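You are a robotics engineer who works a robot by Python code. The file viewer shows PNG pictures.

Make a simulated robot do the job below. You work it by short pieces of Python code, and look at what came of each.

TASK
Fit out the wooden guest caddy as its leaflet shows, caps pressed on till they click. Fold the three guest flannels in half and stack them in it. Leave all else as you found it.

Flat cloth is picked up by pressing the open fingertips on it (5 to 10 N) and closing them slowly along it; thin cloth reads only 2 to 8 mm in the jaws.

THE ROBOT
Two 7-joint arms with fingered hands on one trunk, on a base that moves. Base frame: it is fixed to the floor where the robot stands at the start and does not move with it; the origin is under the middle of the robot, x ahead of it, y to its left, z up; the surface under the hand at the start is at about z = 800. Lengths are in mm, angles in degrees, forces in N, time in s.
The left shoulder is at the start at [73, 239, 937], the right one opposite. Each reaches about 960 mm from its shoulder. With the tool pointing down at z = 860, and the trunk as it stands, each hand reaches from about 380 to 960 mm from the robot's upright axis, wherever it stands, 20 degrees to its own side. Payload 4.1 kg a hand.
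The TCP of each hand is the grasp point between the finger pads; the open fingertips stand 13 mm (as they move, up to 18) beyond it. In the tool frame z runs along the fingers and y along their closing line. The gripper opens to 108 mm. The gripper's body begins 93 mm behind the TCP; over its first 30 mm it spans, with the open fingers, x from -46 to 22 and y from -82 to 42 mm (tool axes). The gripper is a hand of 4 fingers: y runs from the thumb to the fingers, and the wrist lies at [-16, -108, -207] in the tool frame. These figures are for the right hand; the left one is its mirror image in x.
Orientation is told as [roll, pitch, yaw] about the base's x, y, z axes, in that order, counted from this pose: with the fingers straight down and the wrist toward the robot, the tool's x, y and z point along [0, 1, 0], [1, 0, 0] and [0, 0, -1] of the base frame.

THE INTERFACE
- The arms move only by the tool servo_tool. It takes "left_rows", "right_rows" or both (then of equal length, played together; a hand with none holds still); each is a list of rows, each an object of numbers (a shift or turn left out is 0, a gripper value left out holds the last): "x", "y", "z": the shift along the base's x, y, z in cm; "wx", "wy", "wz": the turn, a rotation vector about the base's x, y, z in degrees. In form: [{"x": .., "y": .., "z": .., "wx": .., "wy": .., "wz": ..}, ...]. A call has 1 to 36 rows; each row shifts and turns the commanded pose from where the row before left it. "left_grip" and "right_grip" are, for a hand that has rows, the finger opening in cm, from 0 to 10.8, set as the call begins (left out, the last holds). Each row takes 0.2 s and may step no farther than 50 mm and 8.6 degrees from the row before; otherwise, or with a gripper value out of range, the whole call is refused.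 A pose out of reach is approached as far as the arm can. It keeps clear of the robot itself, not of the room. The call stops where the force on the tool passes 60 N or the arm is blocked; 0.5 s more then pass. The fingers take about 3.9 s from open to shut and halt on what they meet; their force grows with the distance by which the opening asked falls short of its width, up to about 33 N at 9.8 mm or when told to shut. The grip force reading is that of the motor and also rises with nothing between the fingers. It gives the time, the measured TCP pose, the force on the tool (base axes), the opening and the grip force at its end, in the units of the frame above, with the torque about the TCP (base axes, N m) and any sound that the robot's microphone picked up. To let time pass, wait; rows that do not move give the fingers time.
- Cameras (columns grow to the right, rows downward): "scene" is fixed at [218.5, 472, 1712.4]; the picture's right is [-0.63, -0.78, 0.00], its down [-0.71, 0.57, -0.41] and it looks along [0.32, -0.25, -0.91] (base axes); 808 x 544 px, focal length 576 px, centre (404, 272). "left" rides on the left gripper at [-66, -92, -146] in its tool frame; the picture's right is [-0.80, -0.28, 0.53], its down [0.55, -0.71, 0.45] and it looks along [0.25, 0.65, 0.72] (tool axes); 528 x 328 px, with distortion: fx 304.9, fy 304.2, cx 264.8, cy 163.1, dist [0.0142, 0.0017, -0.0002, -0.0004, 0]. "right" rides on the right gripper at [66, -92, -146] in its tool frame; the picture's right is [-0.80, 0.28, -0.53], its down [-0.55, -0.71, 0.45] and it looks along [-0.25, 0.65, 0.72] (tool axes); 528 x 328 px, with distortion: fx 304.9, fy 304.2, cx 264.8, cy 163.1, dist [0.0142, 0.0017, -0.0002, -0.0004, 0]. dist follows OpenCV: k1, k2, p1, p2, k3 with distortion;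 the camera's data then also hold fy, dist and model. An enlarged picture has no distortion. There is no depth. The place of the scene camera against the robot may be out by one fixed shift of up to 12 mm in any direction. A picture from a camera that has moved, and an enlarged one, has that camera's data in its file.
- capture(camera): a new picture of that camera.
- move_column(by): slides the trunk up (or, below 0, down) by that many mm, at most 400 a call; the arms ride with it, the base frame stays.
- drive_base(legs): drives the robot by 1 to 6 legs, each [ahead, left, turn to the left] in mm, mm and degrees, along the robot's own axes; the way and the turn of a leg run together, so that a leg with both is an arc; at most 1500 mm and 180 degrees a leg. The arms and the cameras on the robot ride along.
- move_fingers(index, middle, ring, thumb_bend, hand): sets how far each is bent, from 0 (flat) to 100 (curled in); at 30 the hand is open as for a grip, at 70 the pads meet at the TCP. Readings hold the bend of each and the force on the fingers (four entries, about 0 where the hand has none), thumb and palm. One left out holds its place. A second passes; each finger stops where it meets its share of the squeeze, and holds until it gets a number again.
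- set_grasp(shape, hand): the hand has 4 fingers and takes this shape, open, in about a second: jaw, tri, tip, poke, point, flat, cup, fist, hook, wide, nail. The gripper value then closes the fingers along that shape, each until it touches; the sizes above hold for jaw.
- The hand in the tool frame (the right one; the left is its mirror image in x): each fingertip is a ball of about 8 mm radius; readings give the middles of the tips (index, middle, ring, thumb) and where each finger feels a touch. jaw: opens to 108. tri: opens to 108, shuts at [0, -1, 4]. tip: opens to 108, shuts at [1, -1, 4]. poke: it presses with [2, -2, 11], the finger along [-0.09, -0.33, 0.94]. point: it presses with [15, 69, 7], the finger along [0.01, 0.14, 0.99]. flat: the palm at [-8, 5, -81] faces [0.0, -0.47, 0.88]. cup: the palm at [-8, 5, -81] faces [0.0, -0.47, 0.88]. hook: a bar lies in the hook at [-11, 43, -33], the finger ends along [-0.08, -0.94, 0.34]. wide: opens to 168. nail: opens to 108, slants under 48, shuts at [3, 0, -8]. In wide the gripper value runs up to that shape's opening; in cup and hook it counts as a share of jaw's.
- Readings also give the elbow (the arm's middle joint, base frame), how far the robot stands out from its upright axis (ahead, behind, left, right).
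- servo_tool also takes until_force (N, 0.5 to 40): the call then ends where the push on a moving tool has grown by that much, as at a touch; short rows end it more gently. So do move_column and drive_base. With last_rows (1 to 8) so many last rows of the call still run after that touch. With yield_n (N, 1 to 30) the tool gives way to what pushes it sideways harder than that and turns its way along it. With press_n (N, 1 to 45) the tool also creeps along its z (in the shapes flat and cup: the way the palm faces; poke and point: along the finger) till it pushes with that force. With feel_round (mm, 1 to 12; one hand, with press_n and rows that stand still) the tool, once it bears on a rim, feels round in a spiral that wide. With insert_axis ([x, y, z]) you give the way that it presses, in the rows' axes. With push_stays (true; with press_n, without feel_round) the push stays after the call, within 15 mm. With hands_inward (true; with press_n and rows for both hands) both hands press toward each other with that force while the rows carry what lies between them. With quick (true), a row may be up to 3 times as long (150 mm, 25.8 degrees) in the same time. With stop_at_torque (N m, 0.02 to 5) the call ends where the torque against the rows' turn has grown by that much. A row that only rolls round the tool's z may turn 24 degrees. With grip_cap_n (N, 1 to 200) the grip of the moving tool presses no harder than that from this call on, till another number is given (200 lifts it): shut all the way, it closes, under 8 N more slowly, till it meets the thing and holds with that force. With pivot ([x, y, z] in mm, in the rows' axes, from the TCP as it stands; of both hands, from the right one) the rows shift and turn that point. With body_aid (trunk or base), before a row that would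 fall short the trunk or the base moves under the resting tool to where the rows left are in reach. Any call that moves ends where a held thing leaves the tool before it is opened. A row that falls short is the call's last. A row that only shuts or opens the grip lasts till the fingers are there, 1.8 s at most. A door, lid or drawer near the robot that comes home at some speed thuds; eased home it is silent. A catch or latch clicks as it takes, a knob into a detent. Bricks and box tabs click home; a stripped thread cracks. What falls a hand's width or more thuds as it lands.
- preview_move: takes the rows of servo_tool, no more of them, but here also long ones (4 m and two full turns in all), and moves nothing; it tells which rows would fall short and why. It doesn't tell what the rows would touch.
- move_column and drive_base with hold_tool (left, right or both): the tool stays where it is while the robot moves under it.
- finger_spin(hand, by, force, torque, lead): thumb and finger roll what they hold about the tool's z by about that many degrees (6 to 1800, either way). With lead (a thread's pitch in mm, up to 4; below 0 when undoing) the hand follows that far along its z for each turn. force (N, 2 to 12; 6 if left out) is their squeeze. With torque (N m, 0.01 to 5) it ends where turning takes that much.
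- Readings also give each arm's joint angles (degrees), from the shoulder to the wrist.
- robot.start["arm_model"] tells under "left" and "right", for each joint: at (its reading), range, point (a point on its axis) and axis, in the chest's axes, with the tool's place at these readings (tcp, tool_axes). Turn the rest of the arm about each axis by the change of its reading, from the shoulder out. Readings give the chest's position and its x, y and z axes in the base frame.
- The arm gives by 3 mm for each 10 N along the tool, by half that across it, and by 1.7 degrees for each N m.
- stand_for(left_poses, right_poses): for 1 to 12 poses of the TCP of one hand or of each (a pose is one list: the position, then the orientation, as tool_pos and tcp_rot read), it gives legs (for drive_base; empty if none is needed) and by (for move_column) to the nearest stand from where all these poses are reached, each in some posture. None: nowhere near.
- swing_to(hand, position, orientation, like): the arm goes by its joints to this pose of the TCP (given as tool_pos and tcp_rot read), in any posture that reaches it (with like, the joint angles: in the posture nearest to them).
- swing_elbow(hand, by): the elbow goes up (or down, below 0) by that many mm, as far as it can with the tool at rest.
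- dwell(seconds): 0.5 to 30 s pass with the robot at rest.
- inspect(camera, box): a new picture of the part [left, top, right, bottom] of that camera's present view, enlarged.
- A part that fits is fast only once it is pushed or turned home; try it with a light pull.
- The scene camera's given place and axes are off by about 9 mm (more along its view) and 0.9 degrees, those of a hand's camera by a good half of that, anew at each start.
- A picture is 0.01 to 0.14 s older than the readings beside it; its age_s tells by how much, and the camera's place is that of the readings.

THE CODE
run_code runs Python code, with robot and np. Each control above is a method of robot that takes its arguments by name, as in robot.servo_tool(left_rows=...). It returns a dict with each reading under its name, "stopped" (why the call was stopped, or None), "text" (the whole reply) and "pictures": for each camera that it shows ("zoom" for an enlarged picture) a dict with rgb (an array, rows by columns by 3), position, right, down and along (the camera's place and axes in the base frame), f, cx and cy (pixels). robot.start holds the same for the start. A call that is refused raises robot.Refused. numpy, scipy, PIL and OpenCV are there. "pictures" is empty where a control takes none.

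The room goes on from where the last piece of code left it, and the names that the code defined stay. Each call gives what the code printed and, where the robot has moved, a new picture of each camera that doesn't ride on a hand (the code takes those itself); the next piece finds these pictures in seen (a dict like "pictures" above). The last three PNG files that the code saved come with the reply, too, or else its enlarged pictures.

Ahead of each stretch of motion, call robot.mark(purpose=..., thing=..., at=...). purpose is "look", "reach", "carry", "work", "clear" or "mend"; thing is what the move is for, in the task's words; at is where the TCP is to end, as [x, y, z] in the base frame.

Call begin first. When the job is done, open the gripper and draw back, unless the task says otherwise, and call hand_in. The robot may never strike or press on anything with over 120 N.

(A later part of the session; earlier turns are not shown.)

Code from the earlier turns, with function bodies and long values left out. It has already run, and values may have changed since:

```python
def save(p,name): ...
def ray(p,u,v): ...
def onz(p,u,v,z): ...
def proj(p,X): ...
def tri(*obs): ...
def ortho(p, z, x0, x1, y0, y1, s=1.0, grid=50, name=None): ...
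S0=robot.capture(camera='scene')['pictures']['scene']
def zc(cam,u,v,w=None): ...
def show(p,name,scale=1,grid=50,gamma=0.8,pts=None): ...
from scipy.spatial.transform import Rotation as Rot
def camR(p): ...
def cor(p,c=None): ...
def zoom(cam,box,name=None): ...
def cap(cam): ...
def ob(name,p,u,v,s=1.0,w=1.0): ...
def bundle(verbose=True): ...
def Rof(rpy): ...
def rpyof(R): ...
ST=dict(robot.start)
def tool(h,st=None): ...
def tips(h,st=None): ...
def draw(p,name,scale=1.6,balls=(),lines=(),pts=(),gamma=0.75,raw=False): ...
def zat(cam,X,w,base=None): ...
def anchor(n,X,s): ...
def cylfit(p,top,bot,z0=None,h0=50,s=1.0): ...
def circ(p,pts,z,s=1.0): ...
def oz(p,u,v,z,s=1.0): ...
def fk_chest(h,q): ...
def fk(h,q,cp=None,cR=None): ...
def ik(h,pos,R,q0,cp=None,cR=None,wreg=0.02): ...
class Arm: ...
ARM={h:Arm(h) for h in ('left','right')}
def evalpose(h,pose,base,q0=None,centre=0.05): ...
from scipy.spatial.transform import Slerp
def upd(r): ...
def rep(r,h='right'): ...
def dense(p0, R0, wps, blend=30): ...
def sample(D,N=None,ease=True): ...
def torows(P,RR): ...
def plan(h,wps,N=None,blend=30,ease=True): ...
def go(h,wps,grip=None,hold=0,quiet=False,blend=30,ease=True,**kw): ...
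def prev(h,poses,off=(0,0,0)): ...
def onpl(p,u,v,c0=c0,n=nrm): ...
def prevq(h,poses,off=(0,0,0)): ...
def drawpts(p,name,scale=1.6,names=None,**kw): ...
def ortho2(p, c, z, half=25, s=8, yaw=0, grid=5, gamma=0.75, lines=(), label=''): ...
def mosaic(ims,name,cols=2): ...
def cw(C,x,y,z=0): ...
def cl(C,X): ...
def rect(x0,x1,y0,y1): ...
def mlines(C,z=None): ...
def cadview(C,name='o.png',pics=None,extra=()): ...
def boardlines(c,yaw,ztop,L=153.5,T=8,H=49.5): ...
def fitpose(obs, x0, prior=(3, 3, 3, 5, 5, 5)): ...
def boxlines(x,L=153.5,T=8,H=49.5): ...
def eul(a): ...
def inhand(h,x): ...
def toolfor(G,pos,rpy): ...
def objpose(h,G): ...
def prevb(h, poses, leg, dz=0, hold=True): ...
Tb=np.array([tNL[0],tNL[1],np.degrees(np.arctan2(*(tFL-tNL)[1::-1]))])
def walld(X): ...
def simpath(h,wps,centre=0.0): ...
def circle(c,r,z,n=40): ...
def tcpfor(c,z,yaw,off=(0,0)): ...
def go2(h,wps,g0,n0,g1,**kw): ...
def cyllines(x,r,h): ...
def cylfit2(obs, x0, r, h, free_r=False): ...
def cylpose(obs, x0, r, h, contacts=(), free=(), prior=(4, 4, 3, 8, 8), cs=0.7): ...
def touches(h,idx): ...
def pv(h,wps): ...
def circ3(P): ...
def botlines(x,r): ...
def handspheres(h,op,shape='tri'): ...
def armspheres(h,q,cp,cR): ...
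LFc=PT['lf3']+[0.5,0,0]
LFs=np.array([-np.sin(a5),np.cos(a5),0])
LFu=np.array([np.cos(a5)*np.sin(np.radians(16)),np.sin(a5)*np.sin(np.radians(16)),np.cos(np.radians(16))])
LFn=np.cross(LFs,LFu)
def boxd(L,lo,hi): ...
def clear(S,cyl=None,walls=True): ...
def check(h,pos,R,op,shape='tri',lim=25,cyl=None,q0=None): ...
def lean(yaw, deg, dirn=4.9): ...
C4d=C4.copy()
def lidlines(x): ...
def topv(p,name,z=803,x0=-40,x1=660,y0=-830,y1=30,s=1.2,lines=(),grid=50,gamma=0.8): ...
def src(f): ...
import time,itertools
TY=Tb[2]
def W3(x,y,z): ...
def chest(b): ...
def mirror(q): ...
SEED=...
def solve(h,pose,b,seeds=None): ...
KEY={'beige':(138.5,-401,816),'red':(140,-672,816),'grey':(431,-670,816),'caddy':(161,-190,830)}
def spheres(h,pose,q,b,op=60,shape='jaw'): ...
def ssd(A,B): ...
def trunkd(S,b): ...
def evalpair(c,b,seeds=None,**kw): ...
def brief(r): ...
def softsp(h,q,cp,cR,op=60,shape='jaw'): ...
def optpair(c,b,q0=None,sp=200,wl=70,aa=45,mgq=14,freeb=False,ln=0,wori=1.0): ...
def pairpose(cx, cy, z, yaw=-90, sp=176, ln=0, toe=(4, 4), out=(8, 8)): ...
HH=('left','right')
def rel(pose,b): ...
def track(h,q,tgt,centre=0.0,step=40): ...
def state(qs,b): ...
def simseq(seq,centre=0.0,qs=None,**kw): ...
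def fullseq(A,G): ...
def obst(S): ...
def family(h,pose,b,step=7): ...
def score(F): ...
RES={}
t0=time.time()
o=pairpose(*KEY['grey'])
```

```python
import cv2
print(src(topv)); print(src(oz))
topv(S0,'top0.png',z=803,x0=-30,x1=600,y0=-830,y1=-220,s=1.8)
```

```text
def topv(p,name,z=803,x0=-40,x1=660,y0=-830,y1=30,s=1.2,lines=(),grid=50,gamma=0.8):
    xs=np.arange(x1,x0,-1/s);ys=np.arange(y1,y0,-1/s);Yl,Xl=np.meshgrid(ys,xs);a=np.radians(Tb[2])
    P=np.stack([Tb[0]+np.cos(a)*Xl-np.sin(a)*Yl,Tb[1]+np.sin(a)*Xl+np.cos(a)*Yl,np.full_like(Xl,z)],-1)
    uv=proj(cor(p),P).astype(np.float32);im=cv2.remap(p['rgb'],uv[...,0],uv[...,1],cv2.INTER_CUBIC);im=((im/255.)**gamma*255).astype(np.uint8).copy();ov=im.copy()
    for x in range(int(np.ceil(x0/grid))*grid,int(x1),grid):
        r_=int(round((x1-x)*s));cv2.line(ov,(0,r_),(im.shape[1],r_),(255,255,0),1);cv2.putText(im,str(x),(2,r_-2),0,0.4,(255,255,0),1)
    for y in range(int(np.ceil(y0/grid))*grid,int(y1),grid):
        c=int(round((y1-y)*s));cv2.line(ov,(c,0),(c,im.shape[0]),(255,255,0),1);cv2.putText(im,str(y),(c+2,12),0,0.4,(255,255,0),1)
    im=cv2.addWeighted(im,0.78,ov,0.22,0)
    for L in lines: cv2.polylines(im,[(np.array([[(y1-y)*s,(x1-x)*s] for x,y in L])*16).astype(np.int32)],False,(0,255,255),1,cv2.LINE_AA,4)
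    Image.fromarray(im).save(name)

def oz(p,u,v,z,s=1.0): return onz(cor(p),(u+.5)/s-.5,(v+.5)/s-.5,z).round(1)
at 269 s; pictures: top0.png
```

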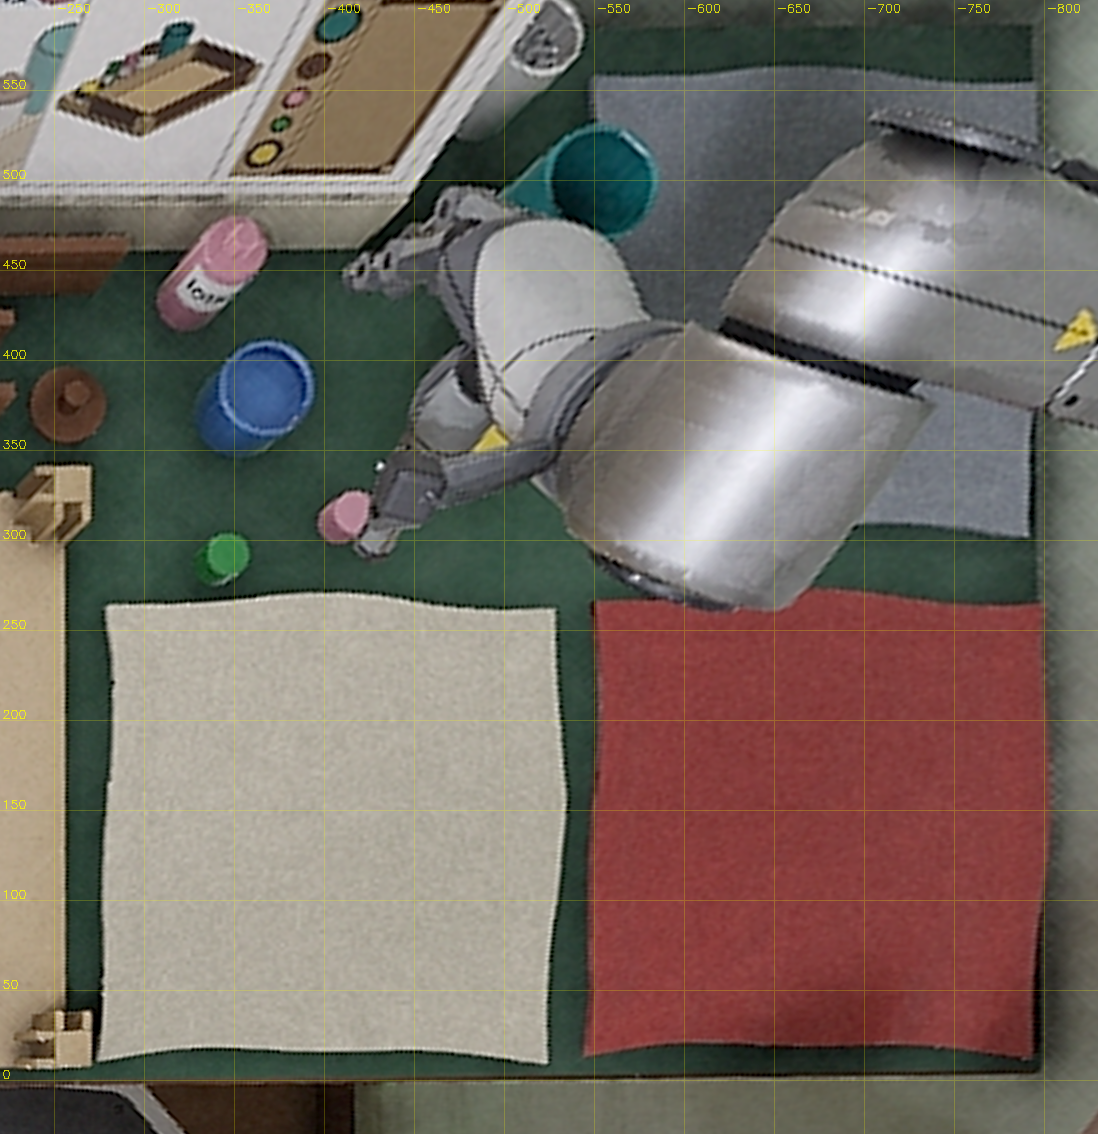

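```python
PP=dict(sp=180,toe=(5,5),out=(6,6))
def state(qs,b):
    cp,cR=chest(b);D={};s=''
    for h in HH:
        t,R,S,Aa=softsp(h,qs[h],cp,cR);D[h]=np.vstack([S,Aa]);q=qs[h];mg=np.minimum(q-ARM[h].rg[:,0],ARM[h].rg[:,1]-q)
        s+='%s mg%d(j%d) ob%s tr%d ez%d | '%(h[0],mg.min(),mg.argmin()+1,obst(Aa).round().astype(int).tolist(),(np.hypot(*(Aa[:9,:2]-cp[:2]).T)-Aa[:9,3]).min(),Aa[3,2]-b[3])
    return s+'aa%d'%ssd(D['left'],D['right'])
KEY['beige']=(141,-402.5,816);KEY['red']=(142,-672.5,816)
def fullseq(A,Rr=None):
    Rr=Rr or A
    return [('pre',(141,-402,960),A),('beige',KEY['beige'],A),('',(141,-402,970),A),('cad_hi',(161,-95,970),A),('cad_lo',(161,-180,835),A),('',(161,-180,930),A),('',(140,-672,880),Rr),('red',KEY['red'],Rr),('red_hi',(140,-672,950),Rr),('cad_hi',(161,-95,970),A),('cad_lo',(161,-180,835),A)]
for A_ in [(-325,-55,-53,1070),(-325,-70,-53,1020),(-310,-60,-53,1110)]:
    for cen in (0,0.01):
        print(A_,cen);qs=simseq(fullseq(A_),cen,**PP)
```

```text
(-325, -55, -53, 1070) 0
  pre     e[0, 0] l mg27(j4) ob[418, 130, 59, 211] tr523 ez-35 | r mg32(j6) ob[237, 432, 220, 478] tr342 ez246 | aa44
  beige   e[0, 0] l mg27(j4) ob[418, 129, -8, 228] tr523 ez-110 | r mg36(j2) ob[236, 382, 88, 469] tr343 ez163 | aa43
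  cad_hi  e[0, 0] l mg12(j4) ob[725, 179, 141, 222] tr500 ez-67 | r mg14(j2) ob[467, 403, 183, 447] tr195 ez237 | aa36
  cad_lo  e[0, 0] l mg11(j4) ob[640, 141, 55, 222] tr496 ez-94 | r mg12(j2) ob[417, 361, 55, 443] tr250 ez175 | aa31
  red     e[0, 0] l mg48(j2) ob[148, 201, 48, 241] tr462 ez-81 | r mg32(j3) ob[120, 441, 123, 498] tr450 ez134 | aa44
  red_hi  e[0, 0] l mg41(j6) ob[148, 234, 115, 243] tr472 ez-10 | r mg36(j3) ob[118, 478, 257, 512] tr435 ez204 | aa43
  cad_hi  e[0, 0] l mg12(j4) ob[725, 179, 149, 222] tr500 ez-51 | r mg14(j2) ob[477, 404, 183, 448] tr182 ez248 | aa37
  cad_lo  e[0, 0] l mg11(j4) ob[640, 141, 55, 222] tr496 ez-61 | r mg12(j2) ob[432, 361, 55, 443] tr237 ez188 | aa31
(-325, -55, -53, 1070) 0.01
  pre     e[0, 0] l mg27(j4) ob[418, 132, 66, 210] tr523 ez-27 | r mg37(j6) ob[254, 432, 220, 478] tr341 ez263 | aa44
  beige   e[0, 0] l mg27(j4) ob[418, 129, 6, 224] tr523 ez-95 | r mg35(j2) ob[246, 381, 88, 468] tr343 ez173 | aa43
  cad_hi  e[0, 0] l mg11(j5) ob[714, 179, 184, 222] tr456 ez233 | r mg14(j2) ob[481, 404, 183, 448] tr177 ez252 | aa-1
  cad_lo  e[0, 0] l mg10(j4) ob[640, 141, 55, 222] tr497 ez110 | r mg12(j2) ob[428, 361, 55, 443] tr240 ez185 | aa30
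  red     e[0, 0] l mg51(j2) ob[148, 201, 67, 241] tr470 ez-62 | r mg39(j3) ob[120, 441, 123, 500] tr460 ez117 | aa44
  red_hi  e[0, 0] l mg47(j6) ob[148, 232, 126, 243] tr478 ez13 | r mg43(j6) ob[118, 478, 257, 513] tr451 ez180 | aa43
  cad_hi  e[0, 0] l mg13(j4) ob[718, 179, 184, 222] tr469 ez212 | r mg14(j2) ob[481, 404, 183, 448] tr178 ez251 | aa2
  cad_lo  e[0, 0] l mg10(j4) ob[640, 141, 55, 222] tr497 ez115 | r mg12(j2) ob[428, 361, 55, 443] tr240 ez185 | aa30
(-325, -70, -53, 1020) 0
  pre     e[0, 0] l mg27(j4) ob[418, 123, 42, 209] tr517 ez-1 | r mg28(j6) ob[233, 435, 220, 481] tr334 ez268 | aa44
  beige   e[0, 0] l mg24(j4) ob[418, 116, -21, 219] tr517 ez-74 | r mg36(j6) ob[228, 383, 88, 470] tr334 ez195 | aa43
  cad_hi  e[0, 0] l mg0(j5) ob[709, 179, 184, 222] tr422 ez267 | r mg16(j2) ob[466, 407, 183, 450] tr173 ez262 | aa-8
  cad_lo  e[0, 0] l mg13(j4) ob[640, 141, 55, 222] tr490 ez204 | r mg15(j2) ob[410, 363, 55, 445] tr235 ez208 | aa38
  red     e[366, 0] l mg0(j1) ob[390, 71, 154, 111] tr473 ez188 | r mg36(j3) ob[120, 441, 123, 500] tr446 ez161 | aa306
  red_hi  e[327, 0] l mg0(j1) ob[394, 97, 155, 110] tr470 ez194 | r mg40(j3) ob[117, 478, 257, 515] tr428 ez223 | aa288
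  cad_hi  e[0, 0] l mg11(j1) ob[725, 179, 156, 222] tr502 ez69 | r mg16(j2) ob[472, 407, 183, 451] tr162 ez270 | aa40
  cad_lo  e[0, 0] l mg4(j1) ob[640, 141, 55, 222] tr497 ez117 | r mg15(j2) ob[423, 363, 55, 445] tr222 ez219 | aa33
(-325, -70, -53, 1020) 0.01
  pre     e[0, 0] l mg4(j2) ob[418, 195, 173, 242] tr454 ez236 | r mg34(j6) ob[252, 436, 220, 482] tr324 ez288 | aa45
  beige   e[3, 0] l mg0(j2) ob[419, 154, 88, 240] tr471 ez195 | r mg37(j2) ob[244, 383, 88, 470] tr334 ez211 | aa41
  cad_hi  e[0, 0] l mg16(j4) ob[725, 179, 124, 222] tr502 ez-1 | r mg17(j2) ob[474, 408, 183, 451] tr158 ez273 | aa41
  cad_lo  e[0, 0] l mg11(j4) ob[640, 141, 55, 222] tr496 ez43 | r mg15(j2) ob[420, 363, 55, 445] tr225 ez217 | aa33
  red     e[366, 0] l mg0(j1) ob[394, 65, 154, 106] tr473 ez188 | r mg39(j3) ob[117, 441, 123, 501] tr453 ez151 | aa308
  red_hi  e[327, 0] l mg0(j1) ob[396, 87, 155, 105] tr470 ez193 | r mg40(j6) ob[117, 478, 257, 515] tr439 ez208 | aa290
  cad_hi  e[0, 0] l mg16(j4) ob[725, 179, 130, 222] tr502 ez10 | r mg17(j2) ob[474, 408, 183, 451] tr158 ez273 | aa41
  cad_lo  e[0, 0] l mg12(j4) ob[640, 141, 55, 222] tr496 ez61 | r mg15(j2) ob[420, 363, 55, 445] tr225 ez217 | aa33
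(-310, -60, -53, 1110) 0
  pre     e[0, 0] l mg23(j4) ob[418, 124, 69, 201] tr507 ez-65 | r mg34(j6) ob[230, 426, 220, 473] tr327 ez231 | aa44
  beige   e[0, 0] l mg26(j4) ob[418, 128, 0, 225] tr507 ez-141 | r mg34(j2) ob[233, 378, 88, 465] tr328 ez139 | aa40
  cad_hi  e[0, 0] l mg8(j4) ob[725, 179, 184, 222] tr486 ez-46 | r mg11(j2) ob[463, 399, 183, 444] tr202 ez216 | aa31
  cad_lo  e[0, 0] l mg9(j4) ob[640, 141, 55, 222] tr481 ez-41 | r mg9(j2) ob[419, 358, 55, 441] tr252 ez150 | aa28
  red     e[0, 0] l mg48(j2) ob[148, 201, 67, 241] tr460 ez-101 | r mg29(j3) ob[123, 441, 123, 492] tr451 ez122 | aa43
  red_hi  e[0, 0] l mg45(j6) ob[148, 215, 134, 243] tr476 ez-34 | r mg32(j3) ob[119, 478, 257, 506] tr438 ez199 | aa43
  cad_hi  e[0, 0] l mg8(j4) ob[725, 179, 184, 222] tr486 ez-37 | r mg12(j2) ob[476, 400, 183, 445] tr187 ez231 | aa32
  cad_lo  e[0, 0] l mg9(j4) ob[640, 141, 55, 222] tr481 ez-18 | r mg8(j2) ob[437, 358, 55, 441] tr236 ez166 | aa28
(-310, -60, -53, 1110) 0.01
  pre     e[0, 0] l mg23(j4) ob[418, 126, 84, 199] tr507 ez-51 | r mg38(j6) ob[245, 426, 220, 473] tr327 ez247 | aa44
  beige   e[0, 0] l mg26(j4) ob[418, 127, 19, 218] tr507 ez-122 | r mg33(j2) ob[240, 377, 88, 465] tr328 ez146 | aa41
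  cad_hi  e[0, 0] l mg10(j4) ob[713, 179, 184, 222] tr458 ez233 | r mg12(j2) ob[479, 400, 183, 445] tr184 ez233 | aa-3
  cad_lo  e[0, 0] l mg9(j4) ob[640, 141, 55, 222] tr481 ez75 | r mg8(j2) ob[430, 358, 55, 441] tr242 ez160 | aa28
  red     e[0, 0] l mg49(j2) ob[148, 201, 75, 241] tr464 ez-93 | r mg37(j3) ob[115, 441, 123, 494] tr465 ez99 | aa43
  red_hi  e[0, 0] l mg48(j6) ob[148, 213, 148, 243] tr481 ez-20 | r mg43(j3) ob[119, 478, 257, 507] tr459 ez167 | aa42
  cad_hi  e[0, 0] l mg9(j4) ob[715, 179, 184, 222] tr463 ez223 | r mg12(j2) ob[477, 400, 183, 445] tr186 ez232 | aa-2
  cad_lo  e[0, 0] l mg8(j4) ob[640, 141, 55, 222] tr481 ez87 | r mg8(j2) ob[429, 358, 55, 441] tr243 ez160 | aa28
at 269 s; pictures: none, as the robot has not moved
```

```python
for b in [(-330,-55,-50,1130)]:
  for k in ('beige','cad_hi','caddy','red'):
    o=pairpose(*KEY[k],**PP)
    for h in HH:
        print(b,k,h)
        for f in family(h,o[h],b)[::2]: print('   ',f[0].round(),round(f[1]),f[2].round(),round(f[3]),round(f[4]))
```

```text
(-330, -55, -50, 1130) beige left
    [  90.   64. -124.   95.  -27.   12.  129.] 23 [418. 110.  63. 205.] 530 86
    [  93.   63. -130.   97.  -12.    9.  116.] 17 [418. 121.  59. 217.] 526 98
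    [  95.   63. -133.  101.    3.    6.  102.] 14 [418. 135.  58. 231.] 523 106
    [  97.   62. -134.  104.   18.    3.   88.] 13 [418. 150.  58. 235.] 521 112
    [  97.   62. -134.  106.   33.    1.   74.] 13 [418. 155.  62. 236.] 520 116
    [  97.   62. -132.  109.   47.   -2.   59.] 15 [418. 155.  67. 236.] 520 116
    [  95.   63. -127.  110.   61.   -6.   45.] 20 [417. 155.  74. 233.] 523 110
    [  90.   66. -117.  111.   70.  -13.   34.] 30 [417. 155.  82. 226.] 531 89
    [  81.   68. -103.  112.   74.  -22.   26.] 32 [418. 155.  87. 220.] 529 54
    [ 70.  68. -88. 112.  75. -30.  22.] 32 [418. 155.  88. 217.] 528 13
    [ 60.  66. -73. 112.  74. -39.  18.] 32 [418. 155.  88. 220.] 528 -31
    [ 50.  63. -58. 111.  72. -49.  14.] 33 [418. 154.  77. 229.] 528 -81
    [ 41.  56. -44. 111.  69. -59.  10.] 33 [418. 155.  25. 242.] 518 -135
    [ 35.  48. -31. 110.  65. -70.   5.] 34 [418. 155. -29. 242.] 489 -191
    [ 31.  38. -20. 109.  60. -81.  -0.] 34 [418. 155. -77. 242.] 449 -241
    [ 29.  27. -10. 108.  53. -92.  -7.] 23 [418. 155. -80. 242.] 402 -280
    [  29.   16.   -0.  107.   44. -101.  -15.] 14 [418. 155. -80. 242.] 356 -302
    [  32.    5.    9.  106.   34. -109.  -25.] 6 [418. 155. -80. 242.] 317 -307
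    [  35.   -4.   19.  104.   23. -114.  -35.] 1 [413. 155. -80. 242.] 292 -296
(-330, -55, -50, 1130) beige right
    [ 140.  -11. -143.   95.  -68.   31.  -35.] 4 [413. 380.  88. 467.] 234 202
    [ 133.   -4. -135.   95.  -80.   42.  -31.] 12 [385. 376.  88. 464.] 273 199
    [ 125.    2. -127.   95.  -90.   54.  -29.] 20 [324. 375.  88. 464.] 318 182
    [ 116.    8. -117.   96.  -99.   67.  -31.] 30 [268. 376.  88. 464.] 347 150
    [ 106.   13. -107.   96. -108.   79.  -34.] 36 [221. 378.  88. 466.] 347 105
    [  97.   16.  -96.   97. -116.   90.  -38.] 25 [187. 382.  88. 469.] 347 51
    [  87.   17.  -85.   98. -125.  100.  -44.] 15 [168. 387.  88. 474.] 347 -7
    [  77.   16.  -75.   99. -135.  110.  -52.] 5 [164. 394.  88. 480.] 347 -67
(-330, -55, -50, 1130) cad_hi left
    [-65.  99.  62. 129. 119. -47. -21.] 1 [725. 176. 174. 222.] 508 103
    [-49.  96.  49. 130. 116. -51. -18.] 14 [725. 176. 174. 222.] 507 75
    [-34.  91.  39. 131. 112. -58. -15.] 13 [725. 176. 174. 222.] 506 31
    [-21.  82.  33. 132. 107. -68. -11.] 12 [725. 176. 174. 222.] 506 -32
    [-11.  71.  31. 133. 102. -82.  -8.] 11 [725. 176. 174. 222.] 506 -105
    [ -2.  60.  33. 133.  99. -96.  -6.] 11 [725. 176. 142. 222.] 505 -174
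    [   7.   49.   36.  134.   95. -111.   -4.] 4 [725. 176.  96. 222.] 474 -229
(-330, -55, -50, 1130) cad_hi right
    [ 167.  -14. -109.   83.  -40.   62.  -46.] 3 [536. 409. 173. 455.] 88 265
    [ 157.  -13. -102.   81.  -53.   71.  -38.] 10 [513. 402. 173. 449.] 133 254
    [147. -12. -94.  80. -65.  80. -33.] 11 [491. 398. 173. 446.] 179 230
    [137. -13. -86.  79. -77.  91. -29.] 10 [466. 396. 173. 444.] 221 193
    [126. -14. -78.  78. -89. 102. -28.] 9 [435. 395. 173. 443.] 254 146
    [ 115.  -17.  -71.   78. -101.  113.  -29.] 2 [416. 396. 173. 443.] 275 93
(-330, -55, -50, 1130) caddy left
    [ 106.   94. -140.  130.   97.  -11.   -8.] 7 [640. 141.  55. 222.] 502 144
    [  94.   97. -125.  130.   94.  -16.   -6.] 14 [640. 141.  55. 222.] 502 123
    [  80.   99. -109.  131.   93.  -19.   -5.] 13 [640. 141.  55. 222.] 502 107
    [ 67. 100. -94. 131.  92. -22.  -5.] 13 [640. 141.  55. 222.] 502 93
    [ 53.  99. -78. 131.  92. -25.  -4.] 13 [640. 141.  55. 222.] 502 79
    [ 39.  98. -62. 130.  92. -28.  -4.] 14 [640. 141.  55. 222.] 502 63
    [ 26.  96. -47. 130.  91. -32.  -4.] 14 [640. 141.  55. 222.] 502 42
    [ 14.  92. -31. 129.  90. -38.  -4.] 15 [640. 141.  55. 222.] 502 11
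    [  5.  85. -17. 129.  87. -47.  -5.] 15 [640. 141.  55. 222.] 502 -39
    [  1.  74.  -6. 129.  84. -60.  -6.] 15 [640. 141.  55. 222.] 502 -108
    [  1.  61.   2. 129.  80. -74.  -8.] 15 [640. 141.  55. 222.] 502 -180
    [  3.  49.   9. 129.  76. -88. -10.] 15 [640. 141.  35. 222.] 462 -244
    [   7.   37.   16.  128.   71. -102.  -14.] 13 [640. 141.  -7. 222.] 413 -294
(-330, -55, -50, 1130) caddy right
    [ 151.  -21. -118.   86.  -56.   52.  -34.] 2 [513. 364.  55. 446.] 163 195
    [ 141.  -18. -112.   85.  -68.   62.  -28.] 5 [488. 360.  55. 443.] 204 180
    [ 130.  -15. -105.   84.  -80.   73.  -25.] 8 [446. 358.  55. 441.] 246 152
    [119. -13. -98.  84. -91.  85. -24.] 10 [401. 358.  55. 441.] 283 111
    [ 108.  -12.  -91.   84. -102.   96.  -25.] 11 [365. 359.  55. 441.] 289 60
    [  97.  -12.  -84.   85. -114.  108.  -29.] 7 [343. 361.  55. 443.] 289 4
(-330, -55, -50, 1130) red left
    [  92.   14. -120.   29.  162.  -40.  -36.] 2 [142. 201. 124. 241.] 426 9
    [  90.   18. -110.   34.  146.  -38.  -29.] 18 [147. 201. 124. 241.] 435 8
    [ 88.  20. -99.  39. 131. -39. -23.] 33 [148. 201. 124. 241.] 444 -1
    [ 84.  22. -88.  42. 115. -41. -17.] 40 [148. 201. 124. 241.] 449 -18
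    [ 79.  22. -75.  43. 101. -46. -13.] 41 [148. 201. 124. 241.] 451 -42
    [ 75.  20. -61.  43.  87. -52. -13.] 41 [148. 201. 121. 241.] 445 -68
    [ 71.  17. -47.  43.  74. -58. -14.] 40 [148. 201.  97. 241.] 435 -92
    [ 69.  12. -32.  41.  61. -63. -18.] 35 [148. 201.  81. 241.] 421 -108
    [ 68.   7. -17.  38.  49. -67. -23.] 30 [148. 201.  75. 241.] 408 -115
    [ 69.   3.  -3.  35.  37. -70. -28.] 26 [148. 201.  79. 241.] 397 -112
    [ 71.  -1.  12.  31.  24. -70. -33.] 22 [145. 201.  93. 241.] 390 -102
    [ 74.  -3.  28.  27.  12. -70. -38.] 20 [141. 201. 110. 241.] 387 -86
    [ 78.  -4.  43.  23.  -1. -68. -41.] 19 [138. 201. 124. 241.] 388 -69
    [ 81.  -4.  58.  19. -14. -65. -44.] 17 [136. 201. 124. 241.] 392 -52
    [ 84.  -3.  73.  15. -27. -63. -46.] 13 [135. 201. 124. 241.] 397 -40
    [ 86.  -2.  88.  11. -41. -60. -46.] 9 [134. 201. 124. 241.] 402 -33
    [ 87.  -1. 103.   9. -55. -58. -46.] 7 [134. 201. 124. 241.] 406 -31
    [ 88.   0. 118.   8. -70. -57. -46.] 6 [134. 201. 124. 241.] 408 -33
    [ 88.   1. 133.   7. -85. -56. -46.] 5 [134. 201. 124. 241.] 408 -36
(-330, -55, -50, 1130) red right
    [ 112.   22. -140.   76.  -90.   40.  -63.] 7 [124. 441. 123. 489.] 417 149
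    [ 106.   28. -127.   76. -100.   50.  -64.] 20 [124. 441. 123. 490.] 444 126
    [  99.   33. -114.   77. -109.   59.  -67.] 33 [122. 441. 123. 493.] 467 93
    [  91.   36. -100.   78. -118.   68.  -71.] 46 [102. 441. 123. 497.] 483 52
    [  83.   37.  -85.   79. -126.   76.  -76.] 38 [ 92. 441. 123. 503.] 493 7
    [  74.   37.  -71.   80. -135.   83.  -82.] 29 [ 90. 441. 123. 510.] 493 -42
    [  66.   34.  -58.   81. -145.   89.  -89.] 19 [ 98. 441. 123. 515.] 485 -91
    [  59.   30.  -45.   83. -155.   95.  -98.] 9 [116. 441. 123. 515.] 468 -140
at 269 s; pictures: none, as the robot has not moved
```

```python
def curstand():
    c=np.array(ST['chest position']);x,y=cl(Tb,c);return (x,y,ST['robot x, y, heading'][2]-TY,c[2])
def asif(pose,b):
    cp,cR=chest(b);c0,R0=chest(curstand());M_=R0@cR.T;return M_@(pose[0]-cp)+c0,M_@pose[1]
def prev2(plist,b=None):
    a={}
    for h in HH:
        t,R=tool(h);L=[asif(o[h],b) if b else o[h] for o in plist]
        a[h+'_rows']=torows(np.array([t]+[l[0] for l in L]),Rot.from_matrix(np.array([R]+[l[1] for l in L])))
    return '\n'.join(l for l in robot.preview_move(**a)['text'].split('\n') if 'fingertips' not in l)
M=(-330,-50,-51,1110)
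seq=[c for n,c,b in fullseq(M)]
print(curstand())
print(prev2([pairpose(*c,**PP) for c in seq],M))
for sp in (160,140,120):
    print(sp,prev2([pairpose(*c,sp=sp,toe=(5,5),out=(6,6)) for c in seq[:2]],M))
for h in HH: print(h,[np.round(x,1) for x in (asif(pairpose(141,-402,940,**PP)[h],M)[0]+[0,0,97],rpyof(asif(pairpose(141,-402,960,**PP)[h],M)[1]))])
```

```text
(np.float64(-354.0604918797244), np.float64(-238.03312393422817), np.float64(15.135485562239474), np.float64(1012.2))
right hand would fall short: row 4, 5, 6, 10, 11 (row 4: the arm would meet the robot's body; short by 121.0 mm and 0.0 degrees; the last pose is in reach with the trunk moved by 50.0 mm; with body_aid the robot looks for a place from which the rows are in reach)
160 every row is in reach
140 every row is in reach
120 every row is in reach
left [array([394.6, 552.3, 939.2]), array([ -6.,   0., -24.])]
right [array([336. , 382.1, 939.2]), array([  6.,   0., -14.])]
at 269 s; pictures: scene
```

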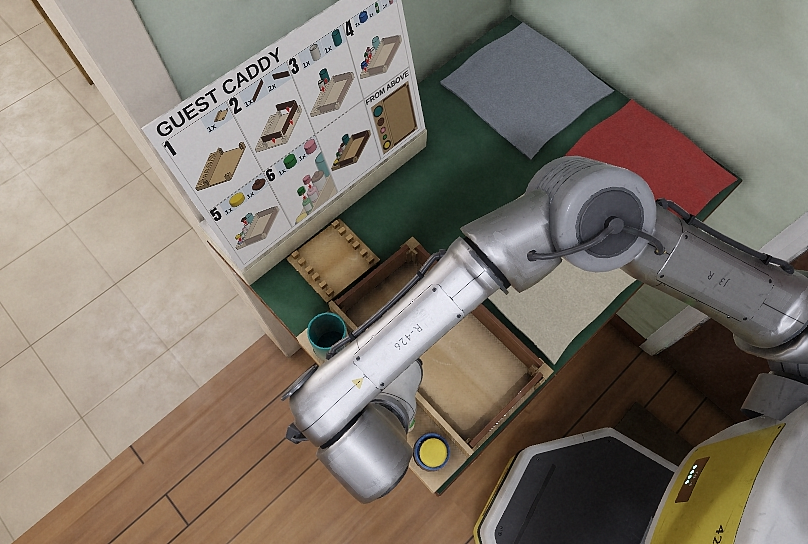

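```python
t0=time.time()
for b in [(-330,-50,-45,1110),(-330,0,-45,1110),(-330,0,-51,1110),(-300,30,-51,1110),(-300,60,-55,1110),(-330,-50,-40,1110),(-330,60,-45,1110),(-270,30,-51,1150),(-330,0,-48,1060)]:
    print(b,prev2([pairpose(*c,**PP) for c in seq],b)[:330])
print(time.time()-t0)
```

```text
(-330, -50, -45, 1110) left hand would fall short: row 8 (row 8: the arm is stretched; short by 31.0 mm and 0.0 degrees; another posture of the arm reaches the last pose; with body_aid the robot looks for a place from which the rows are in reach)
right hand would fall short: row 4, 5, 10, 11 (row 4: the arm would meet the robot's body; short by 88.0 m
(-330, 0, -45, 1110) left hand would fall short: row 7, 8, 9 (row 7: the arm is stretched; short by 49.0 mm and 0.0 degrees; another posture of the arm reaches the last pose; with body_aid the robot looks for a place from which the rows are in reach)
right hand would fall short: row 4, 10 (row 4: the arm would meet the robot's body; short by 33.0 mm
(-330, 0, -51, 1110) left hand would fall short: row 7, 8, 9 (row 7: the arm is stretched; short by 19.0 mm and 0.0 degrees; another posture of the arm reaches the last pose; with body_aid the robot looks for a place from which the rows are in reach)
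right hand would fall short: row 4, 5, 10, 11 (row 4: the arm would meet the robot's body; short by 
(-300, 30, -51, 1110) left hand would fall short: row 7, 8, 9 (row 7: the arm is stretched; short by 32.0 mm and 0.0 degrees; another posture of the arm reaches the last pose; with body_aid the robot looks for a place from which the rows are in reach)
right hand would fall short: row 4, 10 (row 4: the arm would meet the robot's body; short by 32.0 mm
(-300, 60, -55, 1110) left hand would fall short: row 7, 8, 9 (row 7: the arm is stretched; short by 44.0 mm and 0.0 degrees; another posture of the arm reaches the last pose; with body_aid the robot looks for a place from which the rows are in reach)
right hand would fall short: row 4, 10 (row 4: the arm would meet the robot's body; short by 32.0 mm
(-330, -50, -40, 1110) left hand would fall short: row 7, 8, 9 (row 7: the arm is stretched; short by 24.0 mm and 0.0 degrees; another posture of the arm reaches the last pose; with body_aid the robot looks for a place from which the rows are in reach)
right hand would fall short: row 4, 5, 10, 11 (row 4: the arm would meet the robot's body; short by 
(-330, 60, -45, 1110) left hand would fall short: row 7, 8, 9, 10 (row 7: the arm is stretched; short by 110.0 mm and 0.0 degrees; another posture of the arm reaches the last pose; with body_aid the robot looks for a place from which the rows are in reach)
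(-270, 30, -51, 1150) left hand would fall short: row 7, 8, 9 (row 7: the arm is stretched; short by 20.0 mm and 0.0 degrees; another posture of the arm reaches the last pose; with body_aid the robot looks for a place from which the rows are in reach)
right hand would fall short: row 4, 10 (row 4: the arm would meet the robot's body; short by 22.0 mm
(-330, 0, -48, 1060) left hand would fall short: row 7, 8, 9 (row 7: the arm is stretched; short by 32.0 mm and 0.0 degrees; another posture of the arm reaches the last pose; with body_aid the robot looks for a place from which the rows are in reach)
right hand would fall short: row 4, 5, 10, 11 (row 4: the arm would meet the robot's body; short by 
8.378527879714966
at 269 s; pictures: scene
```

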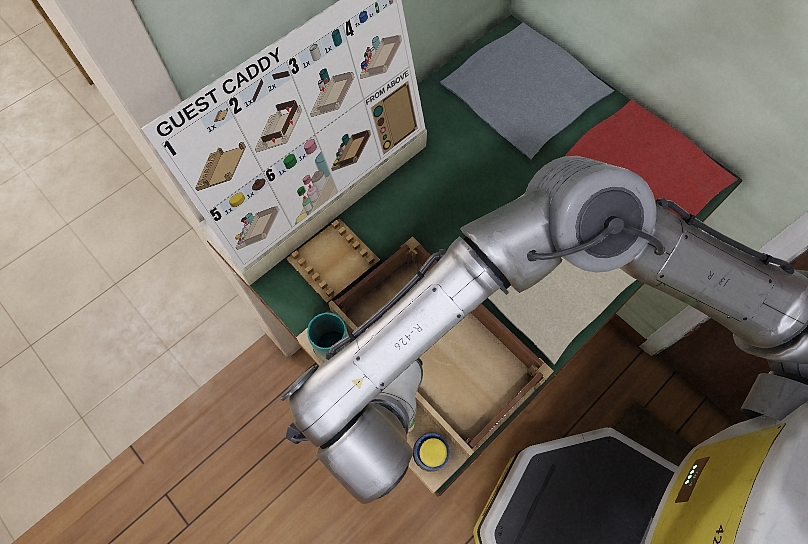

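```python
cseq=[(141,-402,950),(141,-402,810),(141,-402,970),(161,-85,975),(161,-90,900),(161,-200,830)]
for b in [(-330,60,-45,1110),(-330,100,-45,1110),(-300,100,-48,1110),(-300,60,-42,1110),(-270,130,-52,1110),(-330,40,-38,1110),(-300,100,-48,1150)]:
    print(b,prev2([pairpose(*c,**PP) for c in cseq],b)[:230])
    for k in ('beige','cad_hi','caddy'):
        o=pairpose(*KEY[k],**PP);print('    ',k,' '.join('%4.1f/%-2d'%score(family(h,o[h],b))[:2] for h in HH),end='')
    print()
rseq=[(142,-672,950),(142,-672,810),(142,-672,960)]
for b in [(-300,-100,-50,1110),(-300,-60,-60,1110),(-270,-60,-58,1110),(-250,0,-62,1110)]:
    o=pairpose(*KEY['red'],**PP)
    print(b,prev2([pairpose(*c,**PP) for c in cseq[:1]+rseq],b)[:230],' '.join('%4.1f/%-2d'%score(family(h,o[h],b))[:2] for h in HH))
```

```text
(-330, 60, -45, 1110) every row is in reach
     beige  1.8/13  1.8/12     cad_hi  1.5/22  2.3/8      caddy  1.1/24  1.1/13
(-330, 100, -45, 1110) every row is in reach
     beige  1.8/13  1.8/13     cad_hi  1.7/21  2.7/9      caddy  1.1/23  1.1/12
(-300, 100, -48, 1110) every row is in reach
     beige  1.8/14  1.8/13     cad_hi  1.1/22  2.7/8      caddy  1.1/21  1.1/12
(-300, 60, -42, 1110) every row is in reach
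     beige  1.8/14  1.8/10     cad_hi  1.1/21  2.5/8      caddy  1.1/21  1.1/12
(-270, 130, -52, 1110) every row is in reach
     beige  1.8/16  1.8/13     cad_hi  0.7/0   2.4/8      caddy  1.1/22  1.1/12
(-330, 40, -38, 1110) every row is in reach
     beige  1.8/12  1.8/10     cad_hi  1.7/22  2.5/8      caddy  1.1/21  1.1/11
(-300, 100, -48, 1150) every row is in reach
     beige  1.8/16  1.8/13     cad_hi  1.1/22  2.4/9      caddy  1.1/28  1.1/12
(-300, -100, -50, 1110) every row is in reach  2.5/17  1.6/8 
(-300, -60, -60, 1110) every row is in reach  2.5/28  2.0/14
(-270, -60, -58, 1110) every row is in reach  2.5/19  2.1/14
(-250, 0, -62, 1110) every row is in reach  2.5/28  2.0/14
at 269 s; pictures: scene
```

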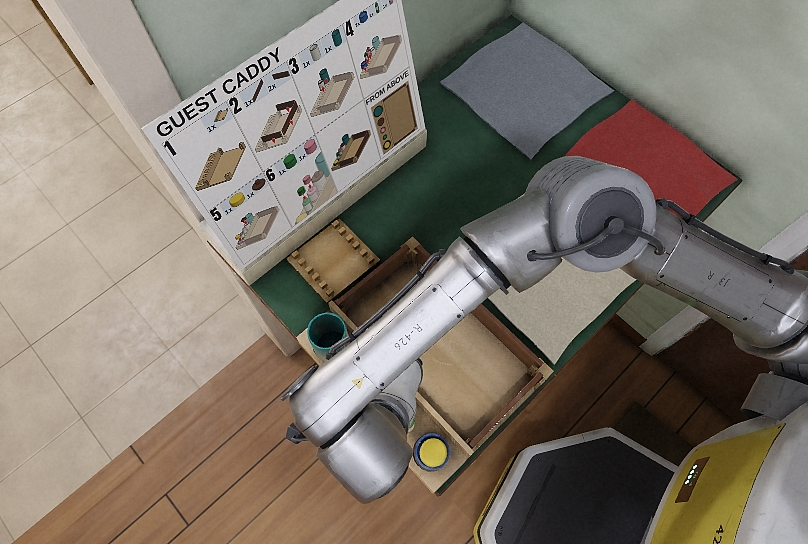

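```python
Cst=(-320,80,-47,1130);Pst=(-290,-110,-50,1130)
p=cap('scene')
c=W3(Cst[0],Cst[1],0);print(c)
ring=lambda c,r,z:[[c[0]+r*np.cos(a),c[1]+r*np.sin(a),z] for a in np.linspace(0,2*np.pi,50)]
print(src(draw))
draw(p,'d.png',2,lines=[ring(c,350,100),ring(np.array([-122.4,132]),350,100)])
for u,v in [(0,543),(200,543),(400,543),(600,543),(0,300)]: print((u,v),oz(p,u,v,0))
show(cap('left'),'l.png',2)
dz=Cst[3]-curstand()[3]
for h in HH:
    a=asif(pairpose(141,-402,960,**PP)[h],Cst);print(h,(a[0]+[0,0,dz]).round(),np.round(rpyof(a[1]),1),cl(Tb,a[0]))
```

```text
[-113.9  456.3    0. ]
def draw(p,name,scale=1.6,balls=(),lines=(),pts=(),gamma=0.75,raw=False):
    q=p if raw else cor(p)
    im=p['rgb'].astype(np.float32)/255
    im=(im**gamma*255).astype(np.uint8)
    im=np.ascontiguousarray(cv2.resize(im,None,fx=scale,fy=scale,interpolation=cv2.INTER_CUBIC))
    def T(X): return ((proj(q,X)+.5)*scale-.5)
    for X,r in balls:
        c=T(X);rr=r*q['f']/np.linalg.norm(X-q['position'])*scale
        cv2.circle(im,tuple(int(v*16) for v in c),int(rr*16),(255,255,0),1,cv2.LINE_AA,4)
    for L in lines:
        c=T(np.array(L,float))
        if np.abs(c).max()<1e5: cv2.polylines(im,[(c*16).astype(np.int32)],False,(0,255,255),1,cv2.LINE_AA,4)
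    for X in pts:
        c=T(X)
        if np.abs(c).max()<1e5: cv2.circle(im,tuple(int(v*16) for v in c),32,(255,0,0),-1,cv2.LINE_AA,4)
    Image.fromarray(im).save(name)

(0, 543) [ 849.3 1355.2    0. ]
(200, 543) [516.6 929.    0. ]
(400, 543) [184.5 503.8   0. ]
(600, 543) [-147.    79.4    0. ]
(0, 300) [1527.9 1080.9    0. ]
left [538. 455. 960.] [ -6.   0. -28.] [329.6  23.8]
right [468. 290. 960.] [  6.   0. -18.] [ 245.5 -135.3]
at 269 s; pictures: d.png, l.png
```

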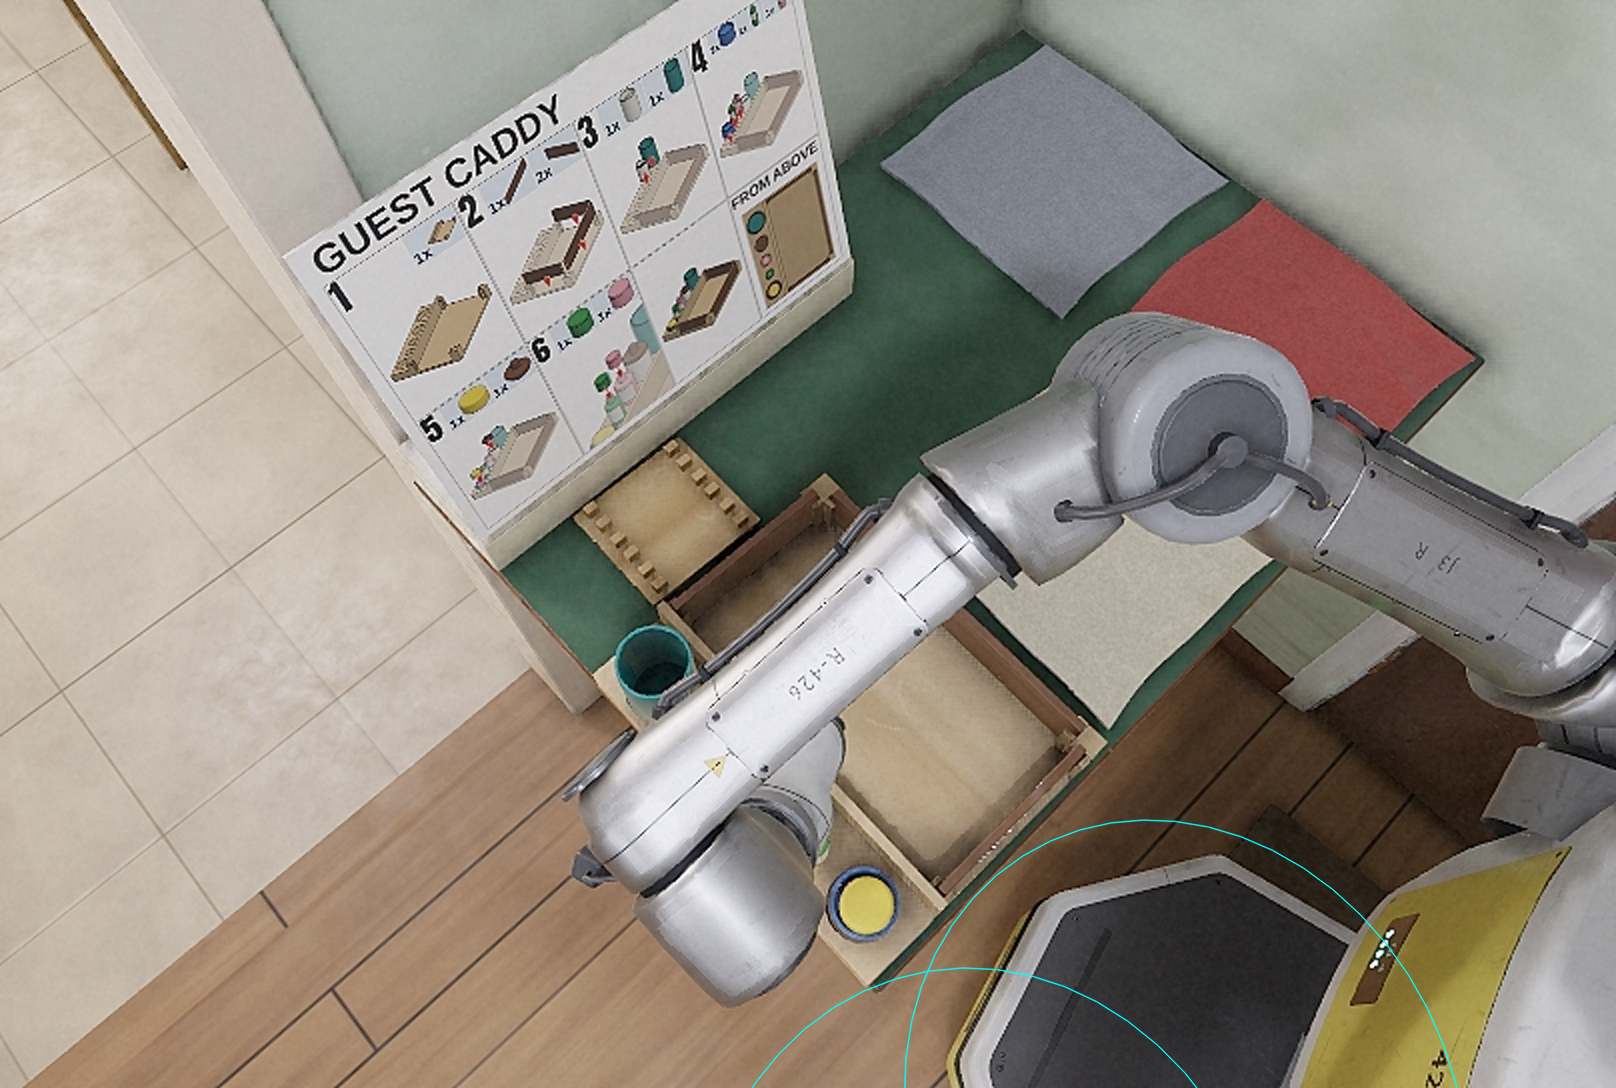

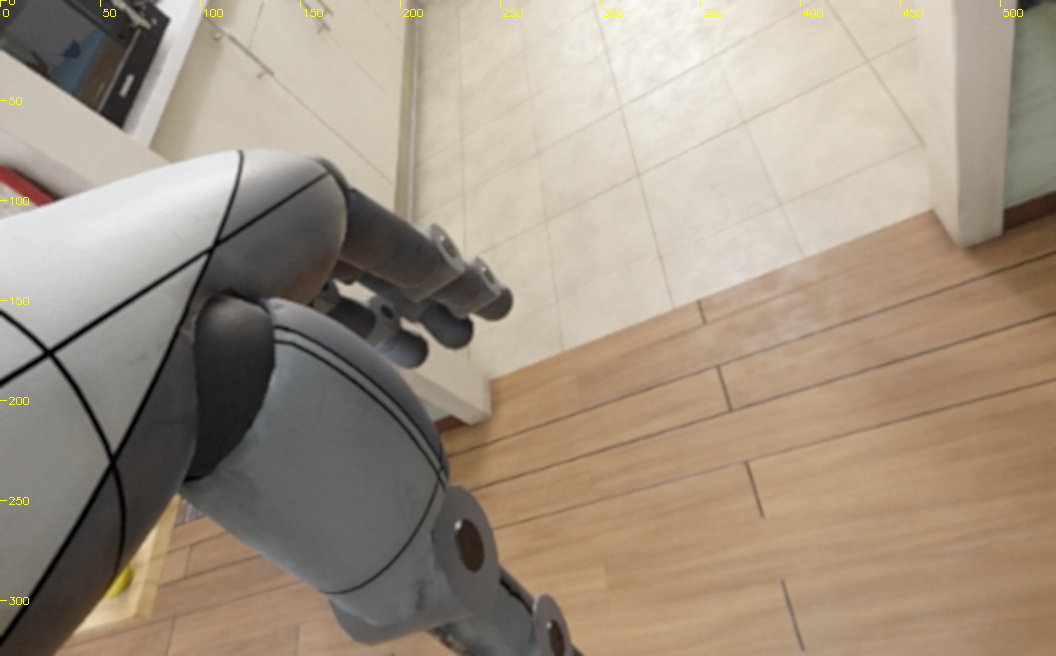

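```python
pl=cap('left')
for u,v in [(75,308),(88,255),(37,318),(245,205),(0,327),(264,327),(527,327),(10,95)]:
    print((u,v),[oz(pl,u,v,z)[:2].tolist() for z in (0,450,750,900)])
z=zc('left',60,270,120);show(z,'z.png',1)
```

```text
(75, 308) [[311.5, 2864.8], [219.5, 2047.3], [158.2, 1502.3], [127.6, 1229.8]]
(88, 255) [[656.4, 2902.9], [436.3, 2071.2], [289.6, 1516.8], [216.2, 1239.6]]
(37, 318) [[277.1, 3304.7], [197.9, 2323.8], [145.1, 1669.8], [118.7, 1342.8]]
(245, 205) [[721.6, 1539.6], [477.3, 1214.4], [314.4, 997.7], [232.9, 889.3]]
(0, 327) [[243.2, 3816.0], [176.6, 2645.1], [132.2, 1864.5], [110.0, 1474.2]]
(264, 327) [[149.2, 1421.6], [117.5, 1140.3], [96.4, 952.7], [85.9, 858.9]]
(527, 327) [[124.5, 558.7], [102.0, 598.0], [87.0, 624.1], [79.5, 637.2]]
(10, 95) [[4638.9, 7628.5], [2939.2, 5041.1], [1806.0, 3316.2], [1239.5, 2453.8]]
at 269 s; pictures: z.png
```

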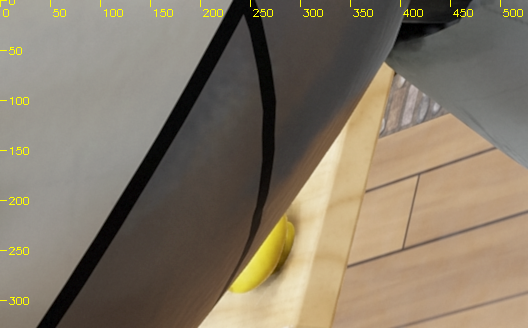

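```python
def legto(b):
    x,y,hd=ST['robot x, y, heading'];T=W3(b[0],b[1],0)[:2];ph=b[2]+TY-hd
    a=np.radians(-hd-ph/2);D=T-[x,y];k=1 if abs(ph)<1e-3 else np.radians(ph/2)/np.sin(np.radians(ph/2))
    v=k*np.array([D[0]*np.cos(a)-D[1]*np.sin(a),D[0]*np.sin(a)+D[1]*np.cos(a)]);return [float(v[0]),float(v[1]),float(ph)]
robot.mark(purpose='clear',thing='pink cap',at=[361,384,1005])
r=upd(robot.move_column(by=118));print(r['stopped'],r['right_tool_pos'],r['right_force'])
if not r['stopped']:
    o=pairpose(141,-402,816,**PP)
    robot.mark(purpose='reach',thing='beige flannel',at=[float(v) for v in o['right'][0]])
    r=upd(robot.set_grasp(shape='jaw',hand='right'))
    leg=legto(Cst);print(leg)
    r=upd(robot.drive_base(legs=[leg]));rep(r,'both');print(r['robot x, y, heading'],curstand())
```

```text
None [362.1, 384.1, 1003.7] [0.0, 0.3, -1.7]
[-56.67671677909877, 336.0998514341752, -62.135485562239474]
t=275.4 stop=None 
 left pos [561.3, 516.8, 1183.4] rot [0.0, 0.4, -43.2] F [0.3, -1.7, 1.1] T [0.34, 0.05, -0.11] open 107.5 gf 0.1 ff [0.0, 0.0, 0.0, 0.0, 0.1, 0.1]
   tips [[-8.6, 60.6, 4.5], [10.5, 62.6, 4.3], [28.3, 62.1, -0.4], [8.0, -61.6, 1.9]] q [8.7, 90.2, 38.4, 121.9, 94.2, -99.2, 34.3] elbow [395.0, 832.9, 1156.0]
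 right pos [330.6, 137.9, 1004.7] rot [1.2, -0.2, -118.6] F [0.0, -0.4, -1.8] T [-0.01, -0.14, 0.04] open 104.6 gf 0.1 ff [0.0, 0.0, 0.0, 0.0, 0.0, 0.1]
   tips [[9.1, 61.2, 4.9], [-10.6, 61.4, 4.0], [-26.7, 62.3, 0.2], [-6.9, -61.6, 1.8]] q [121.5, 15.7, -104.3, 75.2, -71.3, 99.6, -32.2] elbow [101.0, 73.0, 1335.0] 
  []
[-114.9, 459.3, -43.1] (np.float64(-312.5742948520354), np.float64(80.79727840560479), np.float64(-47.96451443776053), np.float64(1130.3))
at 275 s; pictures: scene
```

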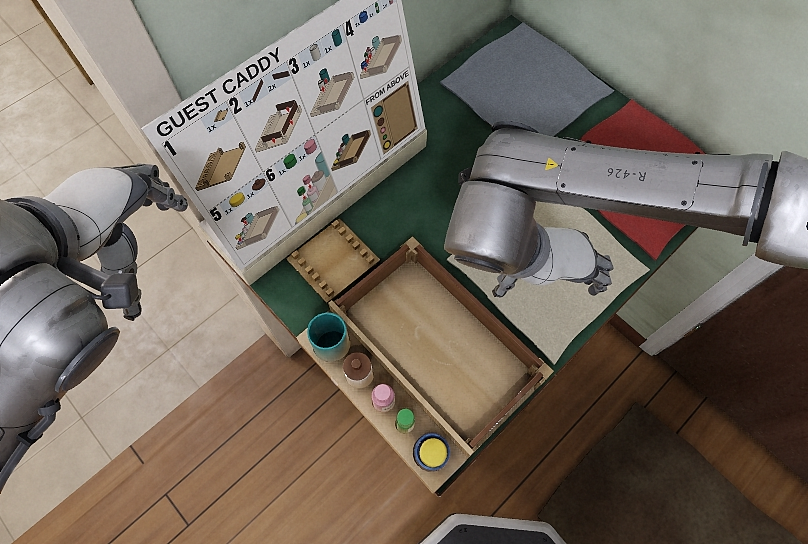

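```python
p=cap('scene');S1=p
z=zc('scene',380,385,200);show(z,'z.png',1.5)
comp=[cl(Tb,cw(C4d,x,y,0)) for x,y in [(4,-4),(4,156.9),(-281.5,156.9),(-281.5,-4),(4,-4)]]
print(np.round(comp,1))
topv(p,'top.png',z=860,x0=-30,x1=360,y0=-300,y1=30,s=2.5,lines=[comp])
topv(p,'top2.png',z=803,x0=-30,x1=600,y0=-830,y1=-220,s=1.6)
```

```text
[[ 304.4 -233.9]
 [ 304.5  -73. ]
 [  19.   -72.8]
 [  18.9 -233.7]
 [ 304.4 -233.9]]
at 275 s; pictures: z.png, top.png, top2.png
```

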